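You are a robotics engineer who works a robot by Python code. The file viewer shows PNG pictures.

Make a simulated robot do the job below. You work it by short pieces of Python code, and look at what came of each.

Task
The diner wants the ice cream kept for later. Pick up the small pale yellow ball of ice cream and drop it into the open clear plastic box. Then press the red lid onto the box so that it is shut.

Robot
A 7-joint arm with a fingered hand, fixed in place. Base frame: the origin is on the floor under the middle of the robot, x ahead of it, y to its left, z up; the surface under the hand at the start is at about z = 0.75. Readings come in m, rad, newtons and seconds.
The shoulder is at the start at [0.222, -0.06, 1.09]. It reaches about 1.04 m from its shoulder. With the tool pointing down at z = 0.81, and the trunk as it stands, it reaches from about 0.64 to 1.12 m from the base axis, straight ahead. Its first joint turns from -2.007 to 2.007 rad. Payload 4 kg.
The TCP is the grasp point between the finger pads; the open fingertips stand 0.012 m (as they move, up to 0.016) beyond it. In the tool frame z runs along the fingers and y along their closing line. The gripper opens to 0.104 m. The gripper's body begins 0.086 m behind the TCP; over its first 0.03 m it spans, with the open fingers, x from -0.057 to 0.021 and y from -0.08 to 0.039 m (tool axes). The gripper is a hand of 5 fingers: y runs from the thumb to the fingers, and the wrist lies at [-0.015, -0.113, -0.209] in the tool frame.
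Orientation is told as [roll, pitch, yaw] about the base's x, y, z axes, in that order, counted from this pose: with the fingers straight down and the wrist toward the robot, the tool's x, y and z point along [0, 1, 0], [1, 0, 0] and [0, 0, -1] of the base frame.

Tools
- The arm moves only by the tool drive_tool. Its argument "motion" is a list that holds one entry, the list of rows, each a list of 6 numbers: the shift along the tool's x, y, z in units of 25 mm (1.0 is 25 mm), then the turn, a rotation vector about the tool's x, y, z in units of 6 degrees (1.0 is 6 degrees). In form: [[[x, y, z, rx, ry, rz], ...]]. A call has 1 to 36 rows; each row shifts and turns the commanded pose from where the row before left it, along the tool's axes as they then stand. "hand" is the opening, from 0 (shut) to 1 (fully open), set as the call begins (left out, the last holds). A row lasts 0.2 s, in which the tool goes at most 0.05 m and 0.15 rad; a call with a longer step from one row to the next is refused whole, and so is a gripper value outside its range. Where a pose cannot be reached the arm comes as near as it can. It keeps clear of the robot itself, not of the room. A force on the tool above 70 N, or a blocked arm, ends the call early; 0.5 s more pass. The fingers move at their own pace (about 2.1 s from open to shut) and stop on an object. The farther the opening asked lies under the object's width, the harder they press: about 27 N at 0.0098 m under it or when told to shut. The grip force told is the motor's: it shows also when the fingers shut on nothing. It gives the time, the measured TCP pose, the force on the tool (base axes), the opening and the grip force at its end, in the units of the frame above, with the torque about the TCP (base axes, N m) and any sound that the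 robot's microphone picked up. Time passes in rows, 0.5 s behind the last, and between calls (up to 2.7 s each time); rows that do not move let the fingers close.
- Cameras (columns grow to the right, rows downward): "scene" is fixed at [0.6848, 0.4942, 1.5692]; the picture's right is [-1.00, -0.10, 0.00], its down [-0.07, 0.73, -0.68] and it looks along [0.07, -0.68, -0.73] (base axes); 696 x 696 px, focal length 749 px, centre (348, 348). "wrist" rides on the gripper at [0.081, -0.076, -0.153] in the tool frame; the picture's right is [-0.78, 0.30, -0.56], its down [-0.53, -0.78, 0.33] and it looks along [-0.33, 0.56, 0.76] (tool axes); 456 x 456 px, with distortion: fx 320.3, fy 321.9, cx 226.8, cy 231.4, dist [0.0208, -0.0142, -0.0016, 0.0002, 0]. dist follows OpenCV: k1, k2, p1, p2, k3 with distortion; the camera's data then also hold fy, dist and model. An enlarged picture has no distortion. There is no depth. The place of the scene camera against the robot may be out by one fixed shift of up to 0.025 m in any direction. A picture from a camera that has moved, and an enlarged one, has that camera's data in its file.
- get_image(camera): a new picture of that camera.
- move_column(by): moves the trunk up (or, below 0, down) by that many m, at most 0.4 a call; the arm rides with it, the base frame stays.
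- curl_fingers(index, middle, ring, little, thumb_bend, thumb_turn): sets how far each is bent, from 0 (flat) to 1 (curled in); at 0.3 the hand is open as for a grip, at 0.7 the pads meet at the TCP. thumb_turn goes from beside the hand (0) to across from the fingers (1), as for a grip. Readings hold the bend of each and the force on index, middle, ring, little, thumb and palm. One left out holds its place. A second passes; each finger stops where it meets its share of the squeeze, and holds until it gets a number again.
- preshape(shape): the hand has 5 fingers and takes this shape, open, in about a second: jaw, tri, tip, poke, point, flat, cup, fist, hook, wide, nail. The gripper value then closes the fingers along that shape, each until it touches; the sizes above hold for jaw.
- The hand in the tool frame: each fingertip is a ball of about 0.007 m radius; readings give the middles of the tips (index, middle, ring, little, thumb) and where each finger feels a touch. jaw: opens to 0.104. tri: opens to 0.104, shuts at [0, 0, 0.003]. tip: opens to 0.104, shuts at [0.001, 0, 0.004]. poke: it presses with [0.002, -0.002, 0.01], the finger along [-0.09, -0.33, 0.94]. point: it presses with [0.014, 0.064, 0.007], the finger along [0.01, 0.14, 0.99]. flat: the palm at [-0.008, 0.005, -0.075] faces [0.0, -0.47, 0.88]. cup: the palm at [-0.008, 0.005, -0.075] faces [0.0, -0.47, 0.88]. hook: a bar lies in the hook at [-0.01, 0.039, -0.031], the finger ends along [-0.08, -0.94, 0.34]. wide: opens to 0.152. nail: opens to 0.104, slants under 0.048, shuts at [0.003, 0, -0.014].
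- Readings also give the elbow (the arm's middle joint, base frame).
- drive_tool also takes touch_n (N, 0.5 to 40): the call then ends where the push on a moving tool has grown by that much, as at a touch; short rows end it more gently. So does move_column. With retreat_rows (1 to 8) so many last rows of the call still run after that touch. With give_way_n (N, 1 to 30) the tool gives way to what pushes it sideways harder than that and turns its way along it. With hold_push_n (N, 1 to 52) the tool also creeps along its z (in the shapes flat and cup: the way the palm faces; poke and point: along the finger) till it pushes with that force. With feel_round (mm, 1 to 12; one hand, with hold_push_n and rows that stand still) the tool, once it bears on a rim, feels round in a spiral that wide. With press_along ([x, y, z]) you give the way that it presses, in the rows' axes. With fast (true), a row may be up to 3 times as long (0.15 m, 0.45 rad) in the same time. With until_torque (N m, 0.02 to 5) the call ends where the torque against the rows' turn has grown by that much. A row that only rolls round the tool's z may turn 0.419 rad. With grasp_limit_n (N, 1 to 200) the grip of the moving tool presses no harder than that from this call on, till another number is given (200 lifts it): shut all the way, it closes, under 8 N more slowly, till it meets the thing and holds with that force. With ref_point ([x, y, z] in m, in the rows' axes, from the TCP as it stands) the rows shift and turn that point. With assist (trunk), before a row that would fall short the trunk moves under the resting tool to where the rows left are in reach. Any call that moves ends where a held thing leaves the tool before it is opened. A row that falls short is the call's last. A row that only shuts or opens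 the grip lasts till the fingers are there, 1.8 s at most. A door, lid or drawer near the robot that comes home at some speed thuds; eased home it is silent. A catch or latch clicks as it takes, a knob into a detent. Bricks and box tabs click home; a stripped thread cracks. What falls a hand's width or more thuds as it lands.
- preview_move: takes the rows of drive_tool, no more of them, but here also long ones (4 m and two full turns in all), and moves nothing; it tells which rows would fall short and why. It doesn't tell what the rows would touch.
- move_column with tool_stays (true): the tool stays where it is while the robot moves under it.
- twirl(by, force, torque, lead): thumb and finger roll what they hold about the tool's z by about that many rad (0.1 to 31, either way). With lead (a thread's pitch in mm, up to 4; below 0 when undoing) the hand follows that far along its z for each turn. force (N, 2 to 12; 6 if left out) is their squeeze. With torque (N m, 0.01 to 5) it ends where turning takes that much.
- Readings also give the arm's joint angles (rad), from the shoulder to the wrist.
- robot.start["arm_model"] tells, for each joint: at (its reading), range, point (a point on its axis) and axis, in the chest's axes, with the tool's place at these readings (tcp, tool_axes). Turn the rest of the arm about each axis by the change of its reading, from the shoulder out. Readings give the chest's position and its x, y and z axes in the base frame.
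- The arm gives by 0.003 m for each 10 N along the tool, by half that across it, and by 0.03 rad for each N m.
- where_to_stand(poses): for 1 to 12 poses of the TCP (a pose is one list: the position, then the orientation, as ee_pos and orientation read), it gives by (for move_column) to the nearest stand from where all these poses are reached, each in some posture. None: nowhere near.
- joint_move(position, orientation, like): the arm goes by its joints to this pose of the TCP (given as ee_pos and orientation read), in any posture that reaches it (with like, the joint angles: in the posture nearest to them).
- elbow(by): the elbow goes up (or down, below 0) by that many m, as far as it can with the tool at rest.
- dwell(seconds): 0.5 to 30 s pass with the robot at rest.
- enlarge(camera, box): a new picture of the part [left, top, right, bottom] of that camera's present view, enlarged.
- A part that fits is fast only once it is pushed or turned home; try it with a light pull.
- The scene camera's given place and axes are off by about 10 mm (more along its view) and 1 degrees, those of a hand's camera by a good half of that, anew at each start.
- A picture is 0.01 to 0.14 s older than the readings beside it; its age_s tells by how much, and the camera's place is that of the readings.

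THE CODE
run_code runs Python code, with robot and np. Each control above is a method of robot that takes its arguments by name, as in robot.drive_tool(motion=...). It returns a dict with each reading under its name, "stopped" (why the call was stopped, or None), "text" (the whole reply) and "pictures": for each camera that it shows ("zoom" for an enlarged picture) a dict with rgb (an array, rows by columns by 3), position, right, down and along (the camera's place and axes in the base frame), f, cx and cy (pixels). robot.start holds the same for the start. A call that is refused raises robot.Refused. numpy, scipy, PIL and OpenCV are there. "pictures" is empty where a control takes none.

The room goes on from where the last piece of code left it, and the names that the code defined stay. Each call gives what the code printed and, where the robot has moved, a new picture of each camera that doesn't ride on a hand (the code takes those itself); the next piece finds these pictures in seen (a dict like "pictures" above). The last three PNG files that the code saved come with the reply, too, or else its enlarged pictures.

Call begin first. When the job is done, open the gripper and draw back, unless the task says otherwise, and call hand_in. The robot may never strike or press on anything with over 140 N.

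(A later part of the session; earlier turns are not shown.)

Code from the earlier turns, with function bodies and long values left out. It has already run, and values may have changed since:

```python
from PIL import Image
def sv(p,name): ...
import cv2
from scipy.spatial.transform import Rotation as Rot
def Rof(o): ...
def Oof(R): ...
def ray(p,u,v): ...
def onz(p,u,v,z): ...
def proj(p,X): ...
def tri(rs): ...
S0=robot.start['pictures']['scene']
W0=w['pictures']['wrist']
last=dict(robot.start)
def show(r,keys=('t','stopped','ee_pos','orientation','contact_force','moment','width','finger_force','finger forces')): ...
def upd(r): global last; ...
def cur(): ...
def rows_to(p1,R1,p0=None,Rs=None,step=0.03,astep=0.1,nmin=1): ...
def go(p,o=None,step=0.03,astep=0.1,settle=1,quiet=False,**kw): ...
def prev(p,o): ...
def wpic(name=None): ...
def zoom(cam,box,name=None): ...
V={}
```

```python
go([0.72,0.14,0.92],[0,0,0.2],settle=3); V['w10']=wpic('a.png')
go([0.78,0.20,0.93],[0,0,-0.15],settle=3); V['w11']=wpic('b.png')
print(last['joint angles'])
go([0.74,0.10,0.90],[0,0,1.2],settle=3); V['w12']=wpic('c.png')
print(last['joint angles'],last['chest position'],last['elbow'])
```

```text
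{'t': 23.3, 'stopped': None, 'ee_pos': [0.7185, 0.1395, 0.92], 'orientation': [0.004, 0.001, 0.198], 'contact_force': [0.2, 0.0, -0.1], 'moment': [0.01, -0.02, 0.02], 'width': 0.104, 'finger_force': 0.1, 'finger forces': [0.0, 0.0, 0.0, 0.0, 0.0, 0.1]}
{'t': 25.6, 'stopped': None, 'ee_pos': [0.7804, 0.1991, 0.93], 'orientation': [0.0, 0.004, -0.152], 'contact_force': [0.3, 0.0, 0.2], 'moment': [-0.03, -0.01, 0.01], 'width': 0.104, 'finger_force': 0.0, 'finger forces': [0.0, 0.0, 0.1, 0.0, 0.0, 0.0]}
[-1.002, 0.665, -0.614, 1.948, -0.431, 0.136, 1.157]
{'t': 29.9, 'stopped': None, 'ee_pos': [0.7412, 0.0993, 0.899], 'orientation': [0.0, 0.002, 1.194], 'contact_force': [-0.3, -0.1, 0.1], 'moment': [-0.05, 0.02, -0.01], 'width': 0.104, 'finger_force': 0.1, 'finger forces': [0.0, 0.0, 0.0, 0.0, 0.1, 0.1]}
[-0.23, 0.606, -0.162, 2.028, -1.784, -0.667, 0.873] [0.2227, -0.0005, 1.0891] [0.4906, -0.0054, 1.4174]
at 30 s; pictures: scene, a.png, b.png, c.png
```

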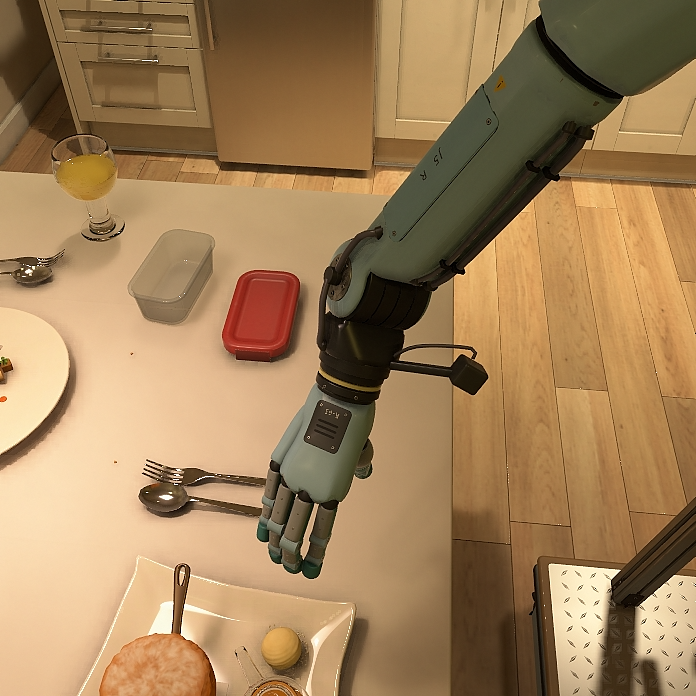

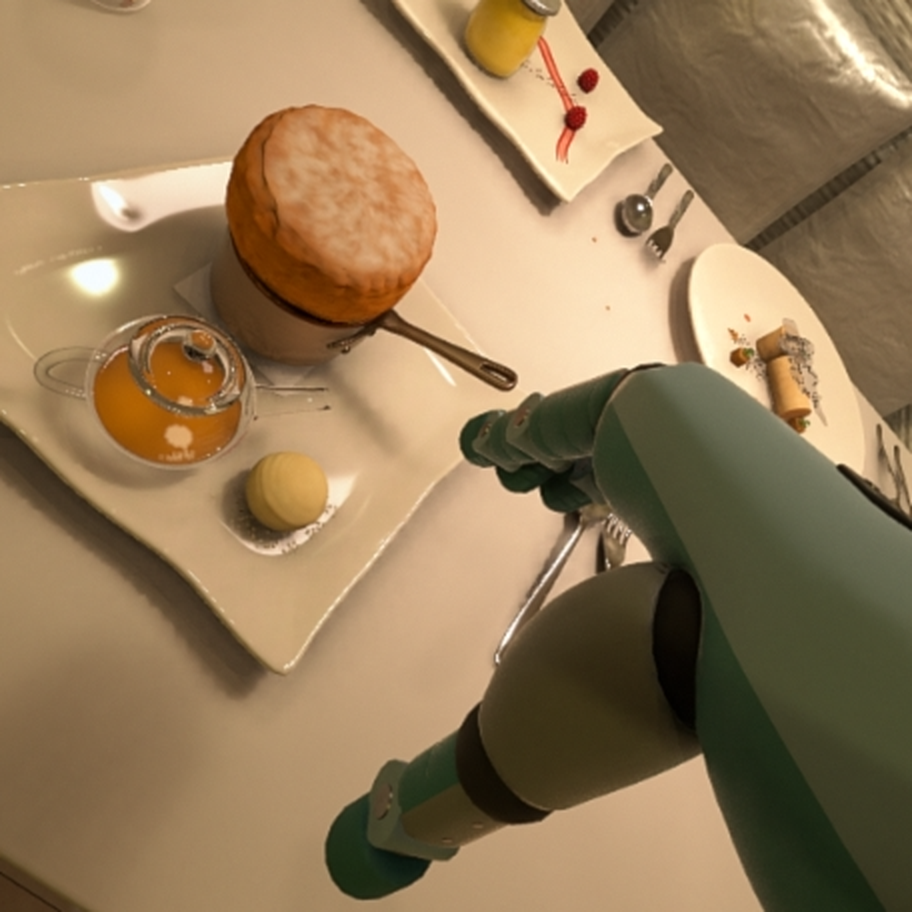

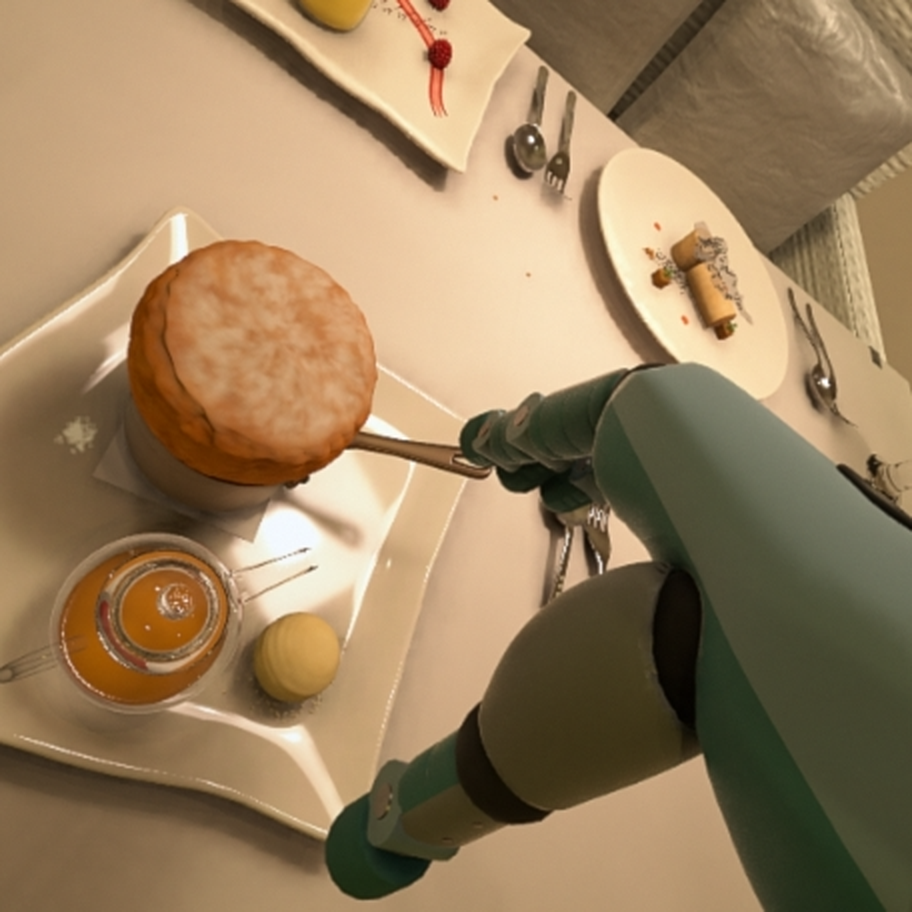

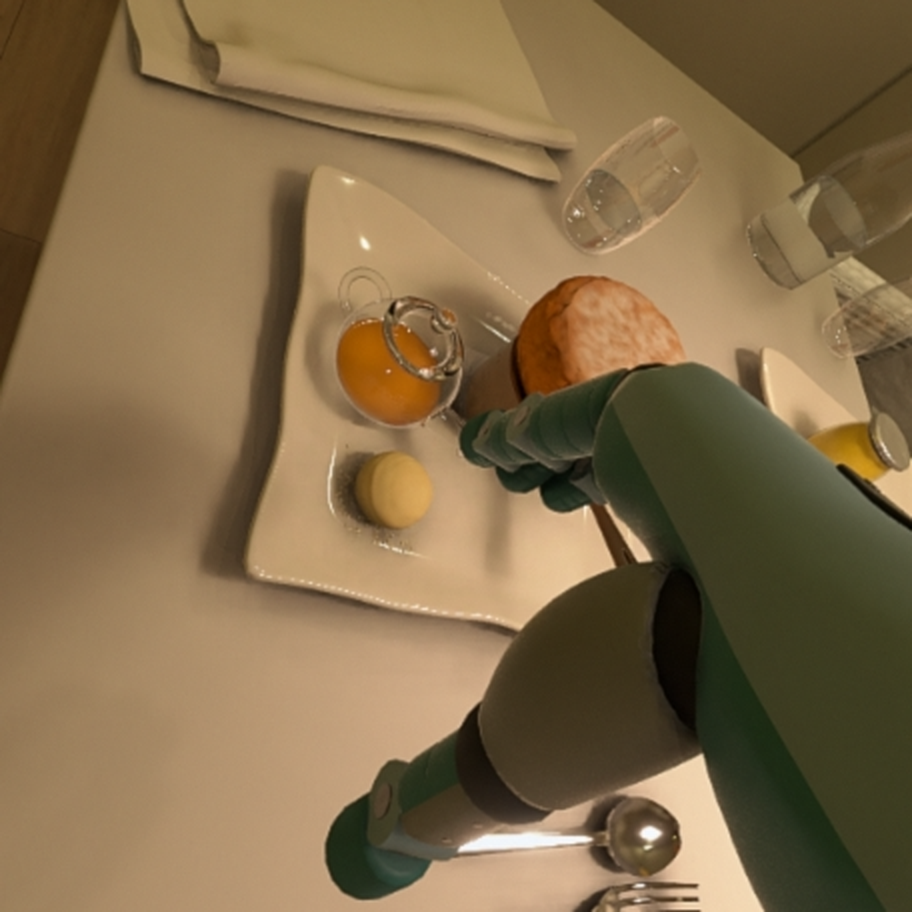

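```python
from scipy.optimize import least_squares
V['s']=S0
F={
'A':dict(w0=(352.5,249.5),w1=(231,216),w3=(338,294),w4=(409,246),w5=(157,390),w6=(230,469),w7=(436,481),s=(131.5,353.5)),
'B':dict(w0=(147.5,127.5),w3=(155,45),w4=(299,13),w7=(164,295),w8=(501,555),s=(115.5,462)),
'C':dict(w7=(144,68),w10=(608,307),w11=(528,274)),
'D':dict(w8=(568,367),w10=(594,239),w11=(495,198)),
'R1':dict(w3=(424,137),w4=(521,146),w5=(12,73),w7=(428,242),w11=(685,320),s=(3,399)),
'R2':dict(w3=(539,204),w4=(619,232),w5=(194,39),w6=(71,36),w7=(542,253)),
'ball':dict(w8=(100,296),w9=(272,544),w10=(286,490),w11=(297,657),w12=(394,489),s=(281.5,648)),
'rasp':dict(w8=(603,281),w10=(575,117),w11=(440,53)),
'knob':dict(w8=(72,125),w9=(262,405),w10=(198,345),w11=(177,600),w12=(444,321)),
'pc':dict(w9=(180,670),w10=(284,672),w12=(249,574),s=(354,603)),
'pc2':dict(w9=(521,593),w8=(387,397),s=(138,557)),
'forkend':dict(w8=(203,637),s=(300,485)),
'spoonend':dict(w8=(190,562),s=(292,516)),
'hand_end':dict(w8=(328,315),w9=(489,555),w10=(516,384),s=(182,564)),
}
def refine(img,u,v,r=4):
    g=img[...,2].astype(float)+img[...,1]
    x,y=int(round(u)),int(round(v))
    if x-r<0 or y-r<0: return u,v
    P=g[y-r:y+r+1,x-r:x+r+1]; bg=np.median(np.r_[P[0],P[-1],P[:,0],P[:,-1]])
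    Wt=np.clip(bg-P-0.25*(bg-P.min()),0,None)
    yy,xx=np.mgrid[y-r:y+r+1,x-r:x+r+1]
    return (Wt*xx).sum()/Wt.sum(),(Wt*yy).sum()/Wt.sum()
OB=[]
for n,d in F.items():
    for k,(u,v) in d.items():
        if k!='s': u,v=(u+.5)/2-.5,(v+.5)/2-.5
        s=1.0
        if n in 'ABCD' or n in('R1','R2'):
            u,v=refine(V[k]['rgb'],u,v,5 if n[0]=='R' else 3); s=0.4
        OB.append((n,k,u,v,s))
def corr(p,x,ee=None):
    # x: rotvec(cam axes), shift (cam axes)
    C=np.stack([p['right'],p['down'],p['along']],1)
    U,_,Vt=np.linalg.svd(C);C=U@Vt
    q=dict(p); C2=C@Rot.from_rotvec(x[:3]).as_matrix()
    q['right'],q['down'],q['along']=C2.T; q['position']=np.array(p['position'])+C@x[3:6]
    return q
names=list(F); views=[k for k in V if k!='s']
X0=np.array([tri([ray(V[k],u,v) for (m,k,u,v,s) in OB if m==n])[0] for n in names])
def res(x,ret=False):
    xw,xs=x[:6],x[6:12]; X=x[12:12+3*len(names)].reshape(-1,3); xv=x[12+3*len(names):].reshape(-1,6)
    cams={k:corr(V[k],xw+xv[i]) for i,k in enumerate(views)}; cams['s']=corr(S0,xs)
    r=[(proj(cams[k],X[names.index(n)])[0]-[u,v])/s for n,k,u,v,s in OB]
    if ret: return r
    return np.r_[np.ravel(r),xw[:3]/.012,xw[3:]/.006,xs[:3]/.02,xs[3:]/.02,(xv/[.002,.002,.002,.0006,.0006,.0006]).ravel()]
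sol=least_squares(res,np.r_[np.zeros(12),X0.ravel(),np.zeros(6*len(views))],x_scale=0.01,loss='soft_l1')
XW,XS=sol.x[:6],sol.x[6:12]; print(XW,XS)
PT=dict(zip(names,sol.x[12:12+3*len(names)].reshape(-1,3)))
for n in names: print(n,PT[n],X0[names.index(n)])
print(np.sqrt(np.mean(np.square(res(sol.x,True)))))
cov=np.linalg.inv(sol.jac.T@sol.jac); print(np.sqrt(np.diag(cov))[:18])
print(sol.x[12+3*len(names):].reshape(-1,6))
```

```text
[ 0.0015 -0.0074  0.0017  0.0036 -0.0067  0.0032] [-0.0024 -0.0014 -0.0023 -0.0041 -0.0019  0.0242]
A [ 1.0751 -0.2213  0.7498] [ 1.0734 -0.2241  0.7437]
B [ 1.0407 -0.0364  0.7492] [ 1.0405 -0.0392  0.743 ]
C [1.1512 0.0763 0.7484] [1.1447 0.0718 0.7476]
D [1.2104 0.1236 0.7486] [1.2136 0.1172 0.7434]
R1 [ 1.2192 -0.1137  0.7596] [ 1.2185 -0.117   0.7568]
R2 [ 1.3155 -0.1836  0.7589] [ 1.319  -0.1855  0.7516]
ball [0.7878 0.1862 0.7726] [0.787  0.1833 0.7612]
rasp [1.3038 0.2147 0.7657] [1.3102 0.21   0.7596]
knob [0.7822 0.2555 0.8304] [0.7799 0.2522 0.824 ]
pc [0.7178 0.1321 0.7744] [0.717  0.1274 0.7566]
pc2 [0.9647 0.1021 0.7741] [0.9714 0.0979 0.7605]
forkend [ 0.8004 -0.0252  0.7494] [ 0.8    -0.0318  0.7332]
spoonend [0.8038 0.0197 0.7504] [0.8037 0.0147 0.7337]
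hand_end [0.8956 0.1353 0.8374] [0.8991 0.1317 0.8263]
0.2877493637532579
[0.0033 0.0025 0.0021 0.0042 0.0028 0.0056 0.0057 0.0065 0.0052 0.0064
 0.0074 0.0071 0.0009 0.0009 0.0074 0.0011 0.001  0.0074]
[[ 0.0002  0.0001 -0.0004 -0.     -0.     -0.    ]
 [-0.0002 -0.0006 -0.0003 -0.0001  0.0001 -0.    ]
 [ 0.      0.     -0.     -0.      0.      0.    ]
 [-0.0002  0.0008  0.0006  0.0002 -0.      0.0001]
 [ 0.0004  0.0003 -0.0001  0.     -0.0001  0.    ]
 [-0.0003  0.002  -0.0004  0.0003  0.0001  0.0002]
 [-0.0007 -0.0002  0.0002 -0.0001  0.0002 -0.    ]
 [ 0.0007  0.0001  0.0001 -0.0001 -0.0001 -0.0002]
 [ 0.0008 -0.0004 -0.0001 -0.0001 -0.0001 -0.0002]
 [-0.0005 -0.0005  0.0005 -0.0001  0.0001 -0.0001]
 [-0.0002  0.0011 -0.0002  0.0004 -0.      0.0002]
 [ 0.0006 -0.0037  0.0004 -0.0003 -0.0001 -0.    ]
 [-0.0004 -0.0003 -0.0002 -0.0001  0.0001  0.    ]]
at 30 s; pictures: none, as the robot has not moved
```

```python
def cw(p): return corr(p,XW)
def cs(p): return corr(p,XS)
C={k:(cs(V[k]) if k=='s' else cw(V[k])) for k in V}
def T(**d):
    return tri([ray(C[k],*(uv if k=='s' else ((uv[0]+.5)/2-.5,(uv[1]+.5)/2-.5))) for k,uv in d.items()])
print('spout',T(w9=(337,490),w10=(327,400),w11=(312,558),w8=(168,243),s=(240,650)))
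print('souffle top',T(w9=(420,375),w10=(350,200),w11=(268,345),w8=(258,125)))
for k,dpx in dict(w10=82,w11=86,w12=77,w9=68).items():
    print(k,dpx/2/320.8*((PT['ball']-C[k]['position'])@C[k]['along']))
p,R=V['w12']['ee']
print(proj(C['w12'],[p+R@np.array(t) for t in last['fingertips']])*2+.5)
print(proj(V['w12'],[p+R@np.array(t) for t in last['fingertips']])*2+.5)
def ortho(cam,z,x0,x1,y0,y1,s=4000):
    # picture: up=+x, left=+y
    xs=np.arange(x1,x0,-1/s); ys=np.arange(y1,y0,-1/s)
    XX,YY=np.meshgrid(xs,ys,indexing='ij')
    P=np.stack([XX.ravel(),YY.ravel(),np.full(XX.size,z)],1)-cam['position']
    c=np.stack([P@cam['right'],P@cam['down'],P@cam['along']],1)
    a,b=c[:,0]/c[:,2],c[:,1]/c[:,2]
    if cam.get('dist') is not None:
        k1,k2,p1,p2,k3=cam['dist'];r2=a*a+b*b;g=1+k1*r2+k2*r2*r2
        a,b=a*g+2*p1*a*b+p2*(r2+2*a*a),b*g+p1*(r2+2*b*b)+2*p2*a*b
    u=(a*cam['f']+cam['cx']).reshape(XX.shape).astype('f');v=(b*cam.get('fy',cam['f'])+cam['cy']).reshape(XX.shape).astype('f')
    im=cv2.remap(cam['rgb'],u,v,cv2.INTER_CUBIC)
    return im
def grid(im,x0,x1,y0,y1,s=4000,d=0.02):
    im=im.copy()
    for x in np.arange(np.ceil(x0/d)*d,x1,d):
        r=int((x1-x)*s); im[r:r+1,::4]=(0,255,255); cv2.putText(im,'%.2f'%x,(0,r-2),0,0.4,(0,0,255),1)
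    for y in np.arange(np.ceil(y0/d)*d,y1,d):
        c=int((y1-y)*s); im[::4,c:c+1]=(0,255,255); cv2.putText(im,'%.2f'%y,(c+2,12),0,0.4,(0,0,255),1)
    return im
B=(0.70,0.94,0.10,0.32)
Image.fromarray(grid(ortho(C['w11'],0.7726,*B),*B)).save('a.png')
Image.fromarray(grid(ortho(C['w11'],0.80,*B),*B)).save('b.png')
r=upd(robot.preshape(shape='tri')); print(r['text'])
```

```text
spout (array([0.8248, 0.2033, 0.804 ]), [0.0012720673744837814, 0.0011053398056265493, 0.0016835347064873079, 0.0005288245056233008, 0.0006696912944346672])
souffle top (array([0.8861, 0.2603, 0.8488]), [0.003654293903731245, 0.0016895779354539032, 0.0034961444401706517, 0.002117415476075782])
w10 0.041954487856791726
w11 0.041848684500557405
w12 0.040616741717657785
w9 0.04224605212458823
[[484.0228 446.2566]
 [519.205  473.6937]
 [561.9546 496.0759]
 [631.8317 506.1955]
 [370.233  838.0504]]
[[489.6383 425.9769]
 [523.8917 453.7413]
 [565.8284 476.0374]
 [634.8707 485.1282]
 [381.8119 801.4298]]
t: 30.8
ee_pos: [0.7396, 0.1007, 0.9001]
orientation: [-0.002, 0.002, 1.194]
contact_force: [0.2, 0.4, 0.7]
moment: [0.01, 0.03, 0.01]
width: 0.1019
finger_force: 0.1
shape: tri
bend: [0.31, 0.3, 0.93, 0.93, 0.3, 0.97]
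finger forces: [0.0, 0.0, 0.0, 0.0, 0.0, 0.1]
fingertips: [[0.0086, 0.057, 0.0026], [-0.0085, 0.0589, 0.0037], [-0.0257, -0.0073, -0.052], [-0.0374, -0.0086, -0.0567], [0.0001, -0.0587, 0.0014]]
joint angles: [-0.23, 0.606, -0.161, 2.028, -1.784, -0.665, 0.873]
elbow: [0.4865, -0.0033, 1.4178]
trunk travel left (down, up): [-0.625, 0.285]
chest position: [0.2227, -0.0004, 1.0891]
chest axes: [[1.0, 0.0, -0.001], [0.0, 1.0, 0.0], [0.001, 0.0, 1.0]]
at 31 s; pictures: scene, a.png, b.png
```

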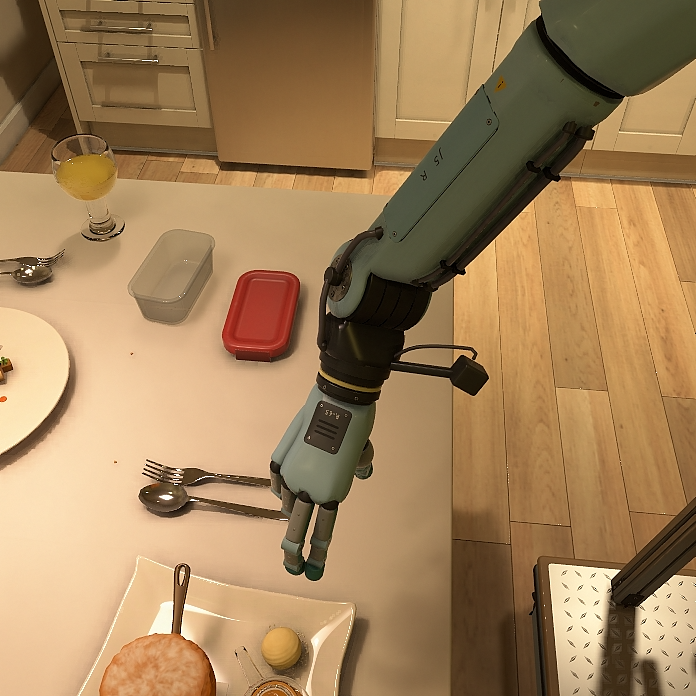

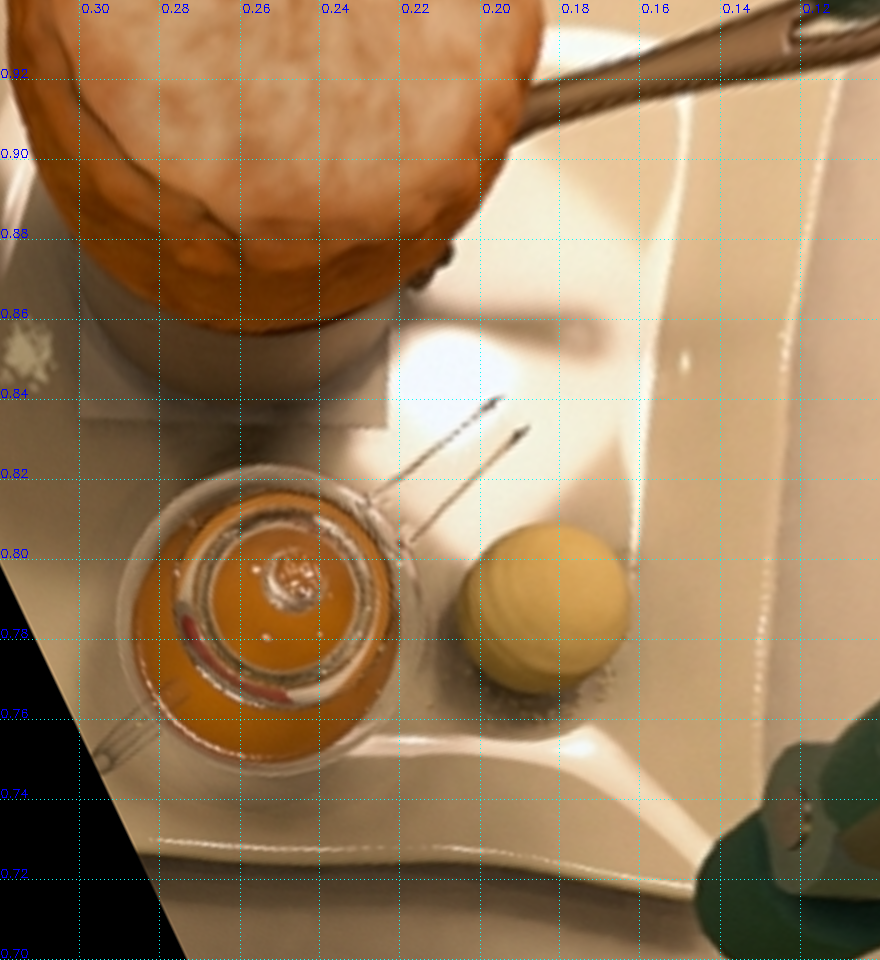

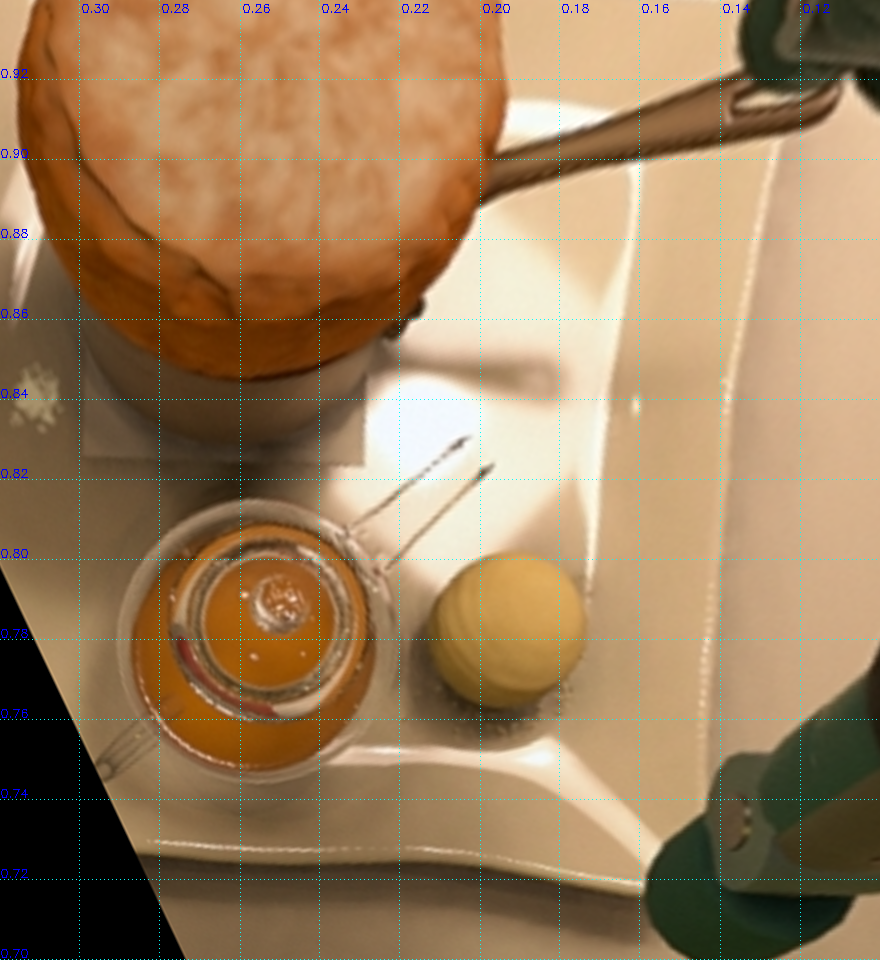

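```python
ball=PT['ball'].copy()
r=go([0.76,0.12,0.92],[0,0,-0.42],hand=0.63,settle=2)
print(r['fingertips'],r['joint angles'])
r=go([ball[0],ball[1],0.88],[0,0,-0.42],settle=2,step=0.02)
print(r['fingertips'],r['joint angles'])
prev([ball[0],ball[1],0.773],[0,0,-0.42])
V['h1']=wpic('a.png')
zs=zoom('scene',[190,500,386,696],'b.png')
```

```text
{'t': 35.7, 'stopped': None, 'ee_pos': [0.7593, 0.1187, 0.9192], 'orientation': [0.002, -0.001, -0.412], 'contact_force': [0.0, -0.6, -0.5], 'moment': [0.0, 0.0, -0.02], 'width': 0.0662, 'finger_force': 0.0, 'finger forces': [0.1, 0.0, 0.0, 0.0, 0.0, 0.0]}
[[0.0093, 0.0392, 0.0041], [-0.0094, 0.0401, 0.0035], [-0.0244, -0.0068, -0.0552], [-0.0374, -0.0076, -0.0626], [0.0004, -0.0402, 0.0034]] [-1.098, 0.709, -0.822, 2.073, -0.068, 0.12, 1.0]
{'t': 37.2, 'stopped': None, 'ee_pos': [0.7893, 0.1865, 0.8808], 'orientation': [-0.003, 0.0, -0.422], 'contact_force': [0.2, -0.8, 0.3], 'moment': [0.01, 0.02, 0.03], 'width': 0.0662, 'finger_force': 0.0, 'finger forces': [0.0, 0.0, 0.1, 0.1, 0.0, 0.0]}
[[0.0093, 0.0392, 0.0041], [-0.0094, 0.0401, 0.0035], [-0.0244, -0.0068, -0.0552], [-0.0374, -0.0076, -0.0626], [0.0004, -0.0402, 0.0034]] [-1.11, 0.862, -0.77, 1.888, 0.003, 0.209, 1.066]
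every row is in reach
fingertips at the last pose, as now bent (base frame): [[0.827, 0.178, 0.769], [0.82, 0.162, 0.769], [0.771, 0.166, 0.828], [0.765, 0.155, 0.834], [0.751, 0.202, 0.769]]
at 37 s; pictures: scene, a.png, b.png
```

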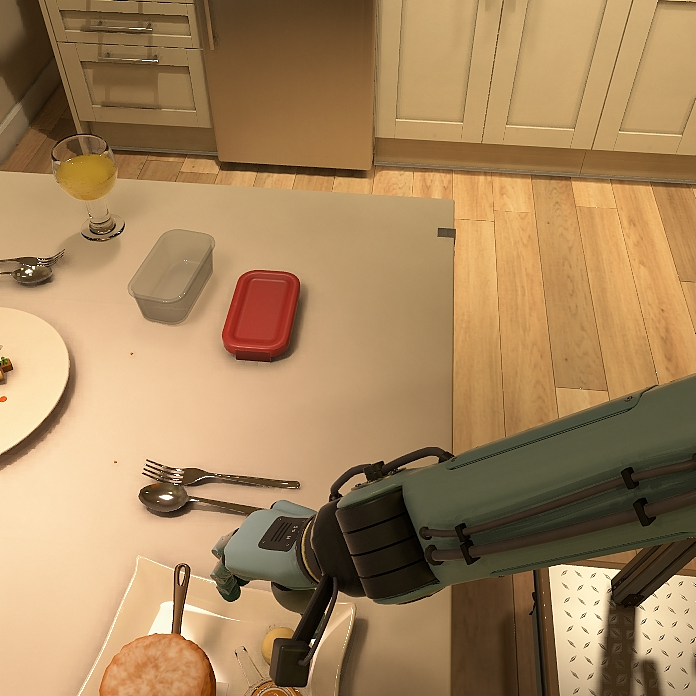

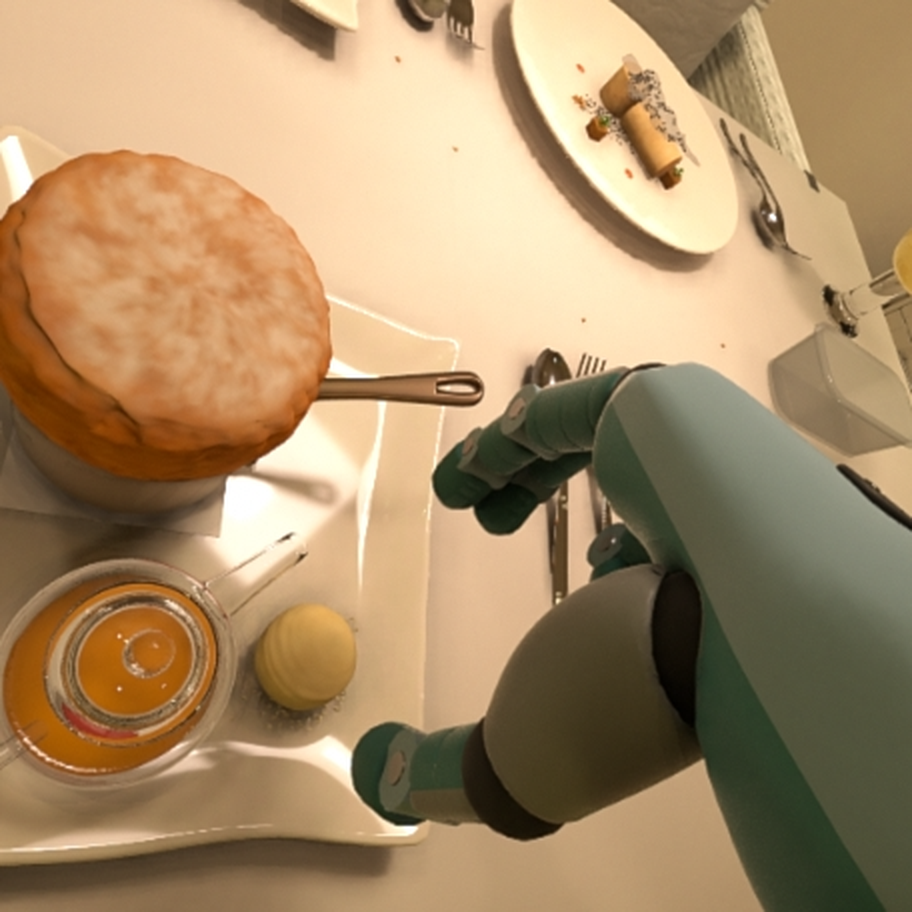

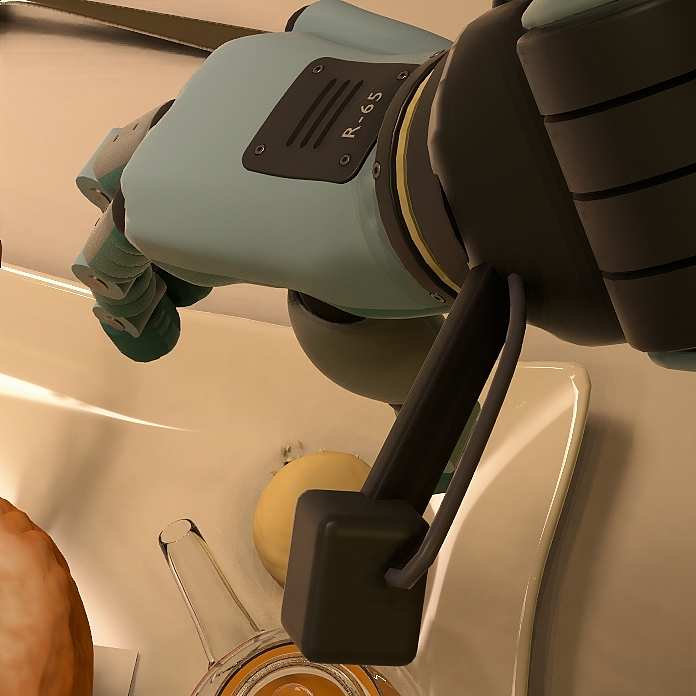

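```python
print(proj(cw(V['h1']),ball)*2+.5, onz(cw(V['h1']),305/2,657/2,ball[2]))
r=go([ball[0],ball[1]-0.001,0.815],[0,0,-0.42],settle=2,step=0.01,touch_n=2.5)
V['h2']=wpic('a.png')
print(proj(cw(V['h2']),ball)*2+.5)
zs=zoom('scene',[210,560,346,696],'b.png')
```

```text
[[300.8834 655.5647]] [0.787  0.1842 0.7726]
{'t': 40.5, 'stopped': None, 'ee_pos': [0.7869, 0.185, 0.8139], 'orientation': [-0.003, 0.0, -0.422], 'contact_force': [0.2, 1.9, -0.5], 'moment': [-0.02, 0.03, 0.01], 'width': 0.0662, 'finger_force': 0.1, 'finger forces': [0.1, 0.1, 0.1, 0.1, 0.0, 0.1]}
[[375.1188 627.9219]]
at 40 s; pictures: scene, a.png, b.png
```

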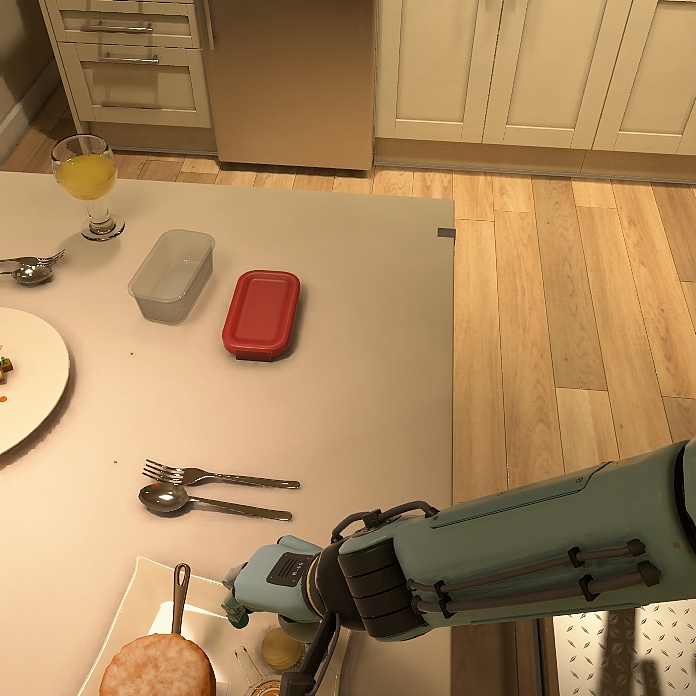

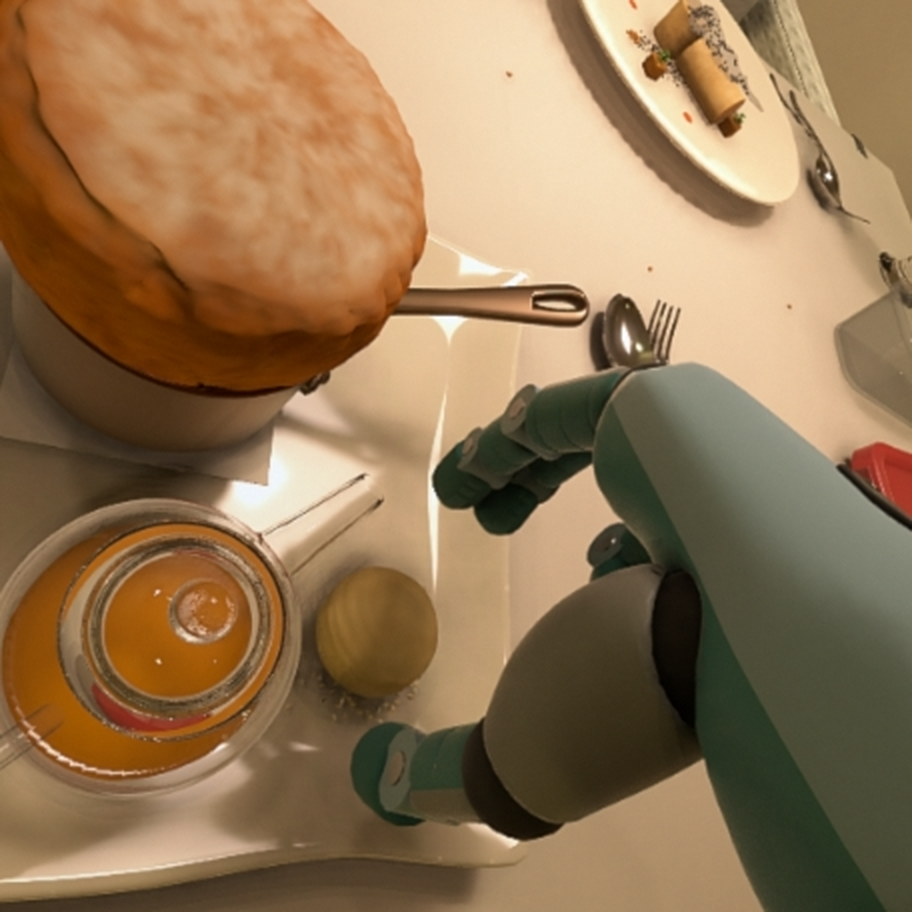

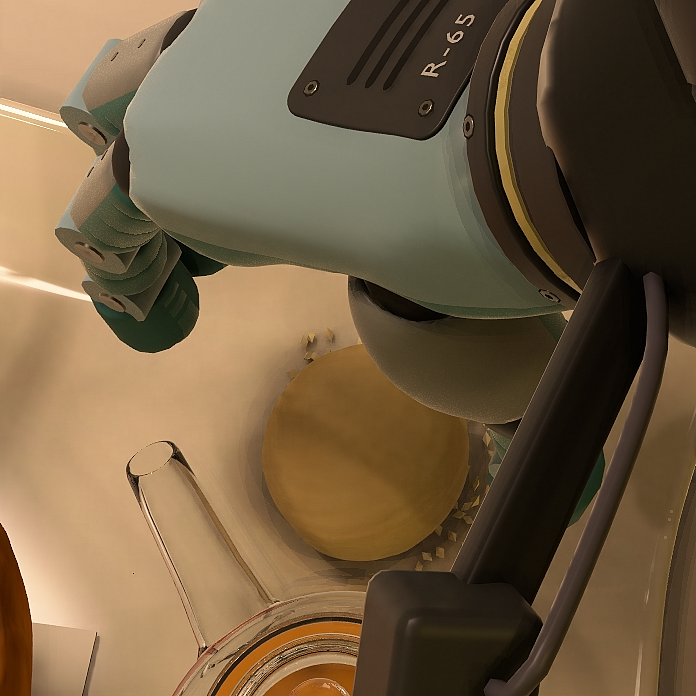

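```python
r=go([0.7870,0.1855,0.7745],[0,0,-0.42],settle=2,step=0.005,touch_n=3)
V['h3']=wpic('a.png')
print(proj(cw(V['h3']),ball)*2+.5)
zs=zoom('scene',[210,560,346,696],'b.png')
```

```text
{'t': 42.6, 'stopped': None, 'ee_pos': [0.7883, 0.1859, 0.7743], 'orientation': [-0.003, 0.0, -0.422], 'contact_force': [0.0, -0.4, 1.6], 'moment': [-0.03, 0.0, 0.01], 'width': 0.0662, 'finger_force': 0.1, 'finger forces': [0.1, 0.0, 0.0, 0.1, 0.6, 0.1]}
['touch: [-, -, -, -, [-0.0061, -0.0435, 0.0109]]']
[[436.502  614.2668]]
at 43 s; pictures: scene, a.png, b.png
```

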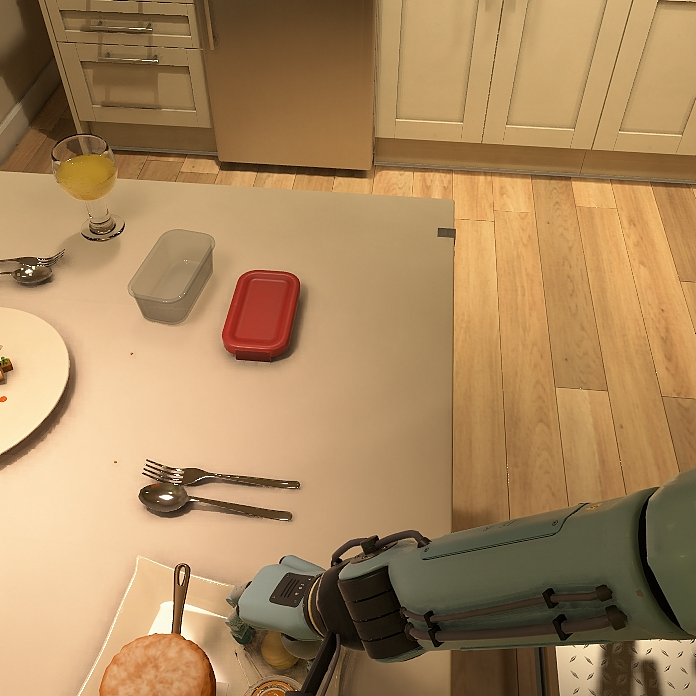

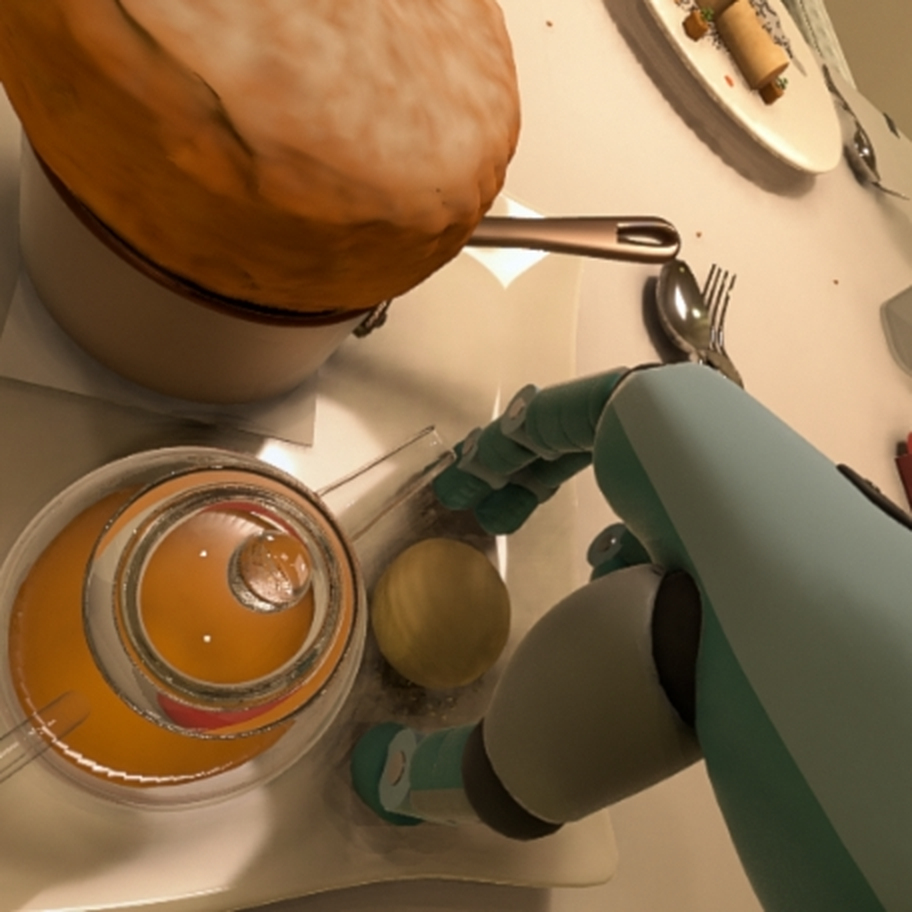

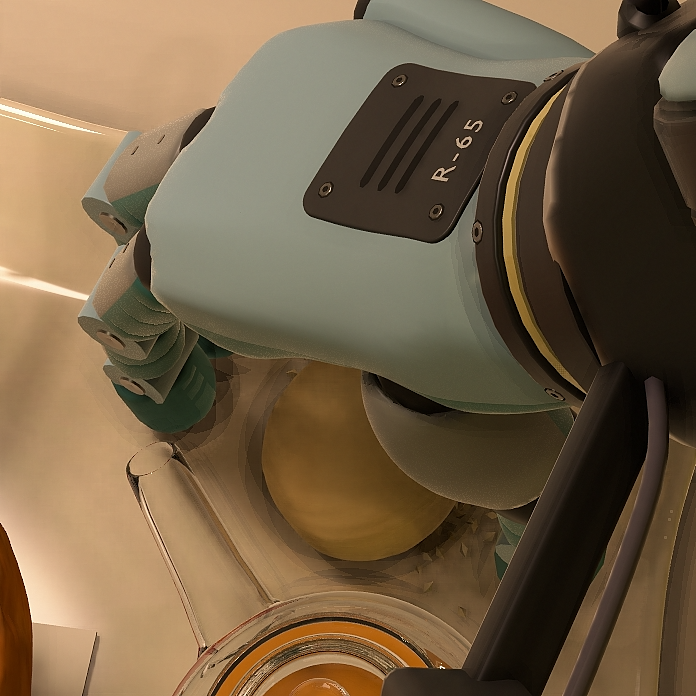

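```python
r=upd(robot.drive_tool(motion=[[[0]*6]*8],hand=0.25,grasp_limit_n=4)); print(r['text'])
V['h4']=wpic('a.png')
```

```text
t: 45.5
ee_pos: [0.7881, 0.1858, 0.7741]
orientation: [-0.003, 0.0, -0.422]
contact_force: [-0.6, -0.2, 0.1]
mean force: [0.02, 0.07, 0.05]
moment: [0.01, 0.0, 0.0]
width: 0.0253
finger_force: 1.5
shape: tri
bend: [0.62, 0.61, 0.99, 1.0, 0.6, 1.0]
finger forces: [0.0, 0.0, 0.0, 0.1, 0.0, 0.0]
fingertips: [[0.0092, 0.018, 0.004], [-0.0084, 0.0192, 0.0035], [-0.0252, -0.0059, -0.0609], [-0.0362, -0.0067, -0.0672], [-0.0002, -0.0217, 0.0026]]
joint angles: [-1.066, 1.066, -0.698, 1.861, 0.073, 0.061, 1.115]
elbow: [0.4314, 0.2656, 1.268]
joints allow a turn about the tool's z of: [2.793, -6.283]
trunk travel left (down, up): [-0.625, 0.285]
chest position: [0.2226, 0.0002, 1.0891]
chest axes: [[1.0, 0.0, -0.001], [0.0, 1.0, -0.0006], [0.001, 0.0006, 1.0]]
at 46 s; pictures: scene, a.png
```

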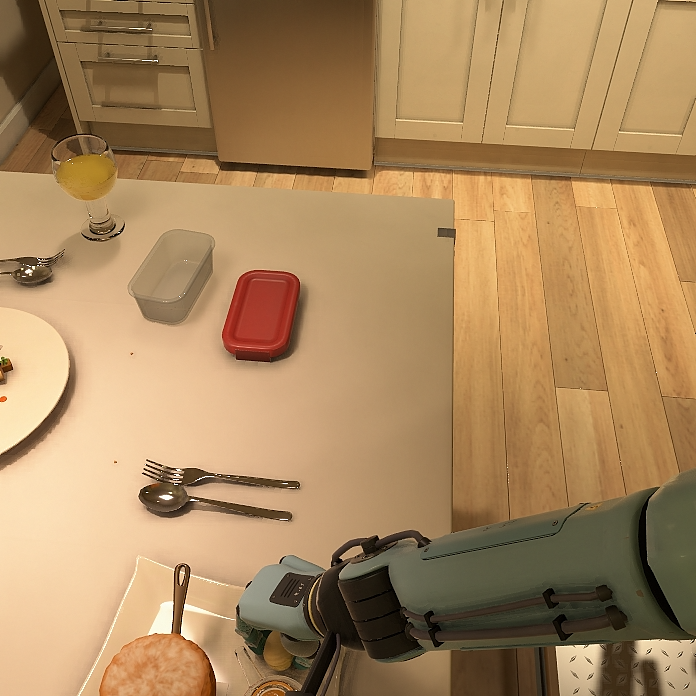

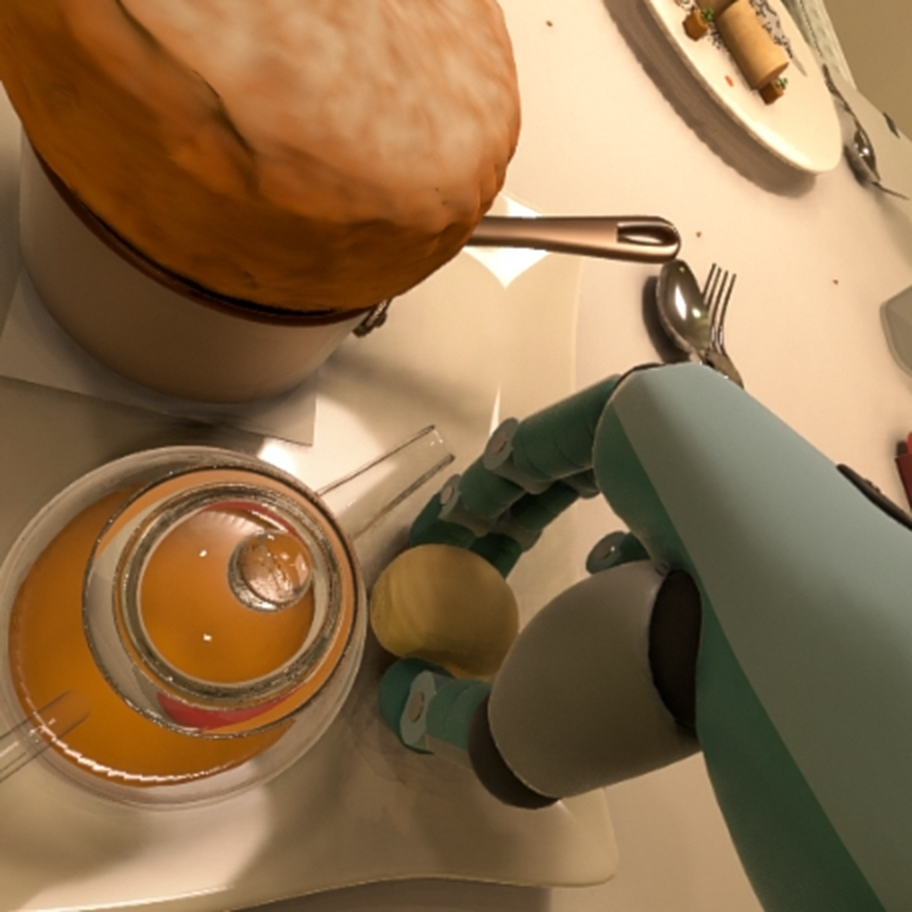

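```python
z1=zoom('wrist',[160,240,290,370],'a.png')
r=upd(robot.drive_tool(motion=[[[0]*6]*4],hand=0.295)); show(r); print(r['fingertips'])
z1=zoom('wrist',[160,240,290,370],'b.png')
zs=zoom('scene',[220,590,326,696],'c.png')
```

```text
{'t': 47.6, 'stopped': None, 'ee_pos': [0.7881, 0.1858, 0.7741], 'orientation': [-0.003, 0.0, -0.422], 'contact_force': [0.9, -0.3, -0.6], 'moment': [0.01, -0.03, 0.02], 'width': 0.0287, 'finger_force': 0.1, 'finger forces': [0.0, 0.0, 0.0, 0.1, 0.0, 0.1]}
[[0.0095, 0.0223, 0.0049], [-0.0096, 0.0222, 0.0045], [-0.0236, -0.0073, -0.0564], [-0.0359, -0.0078, -0.0622], [-0.0003, -0.023, 0.0021]]
at 48 s; pictures: scene, a.png, b.png, c.png
```

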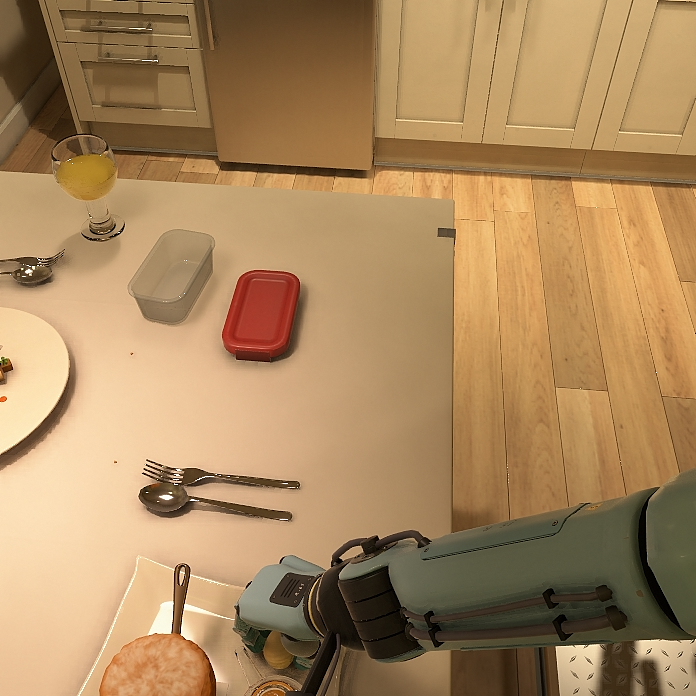

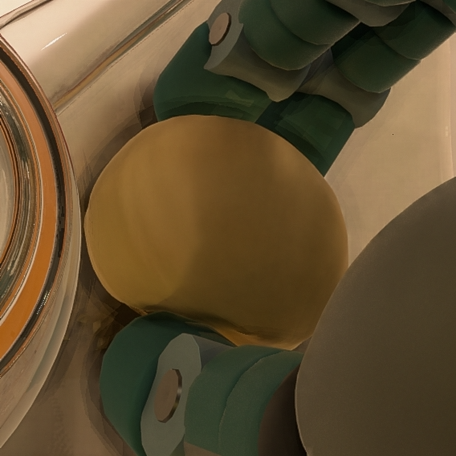

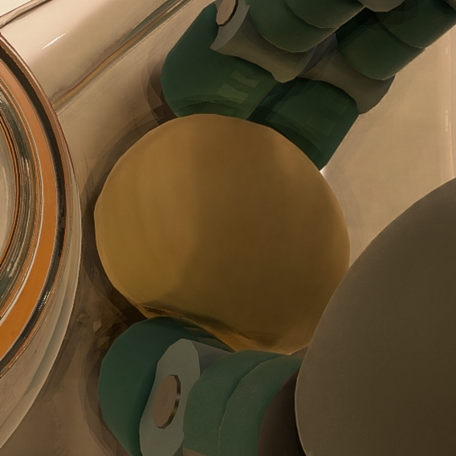

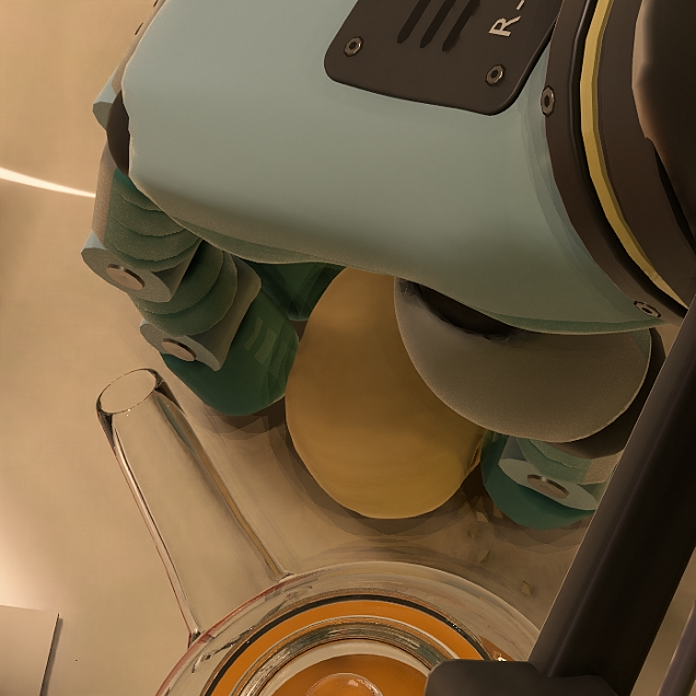

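```python
r=go([0.788,0.185,0.795],[0,0,-0.42],settle=2,step=0.004)
z1=zoom('wrist',[160,240,290,370],'a.png')
V['h5']=wpic('b.png')
```

```text
{'t': 49.3, 'stopped': None, 'ee_pos': [0.7875, 0.1855, 0.7962], 'orientation': [0.006, -0.001, -0.415], 'contact_force': [0.4, 0.4, 0.2], 'moment': [0.0, -0.01, -0.01], 'width': 0.0285, 'finger_force': 0.0, 'finger forces': [0.1, 0.0, 0.0, 0.0, 0.0, 0.1]}
at 49 s; pictures: scene, a.png, b.png
```

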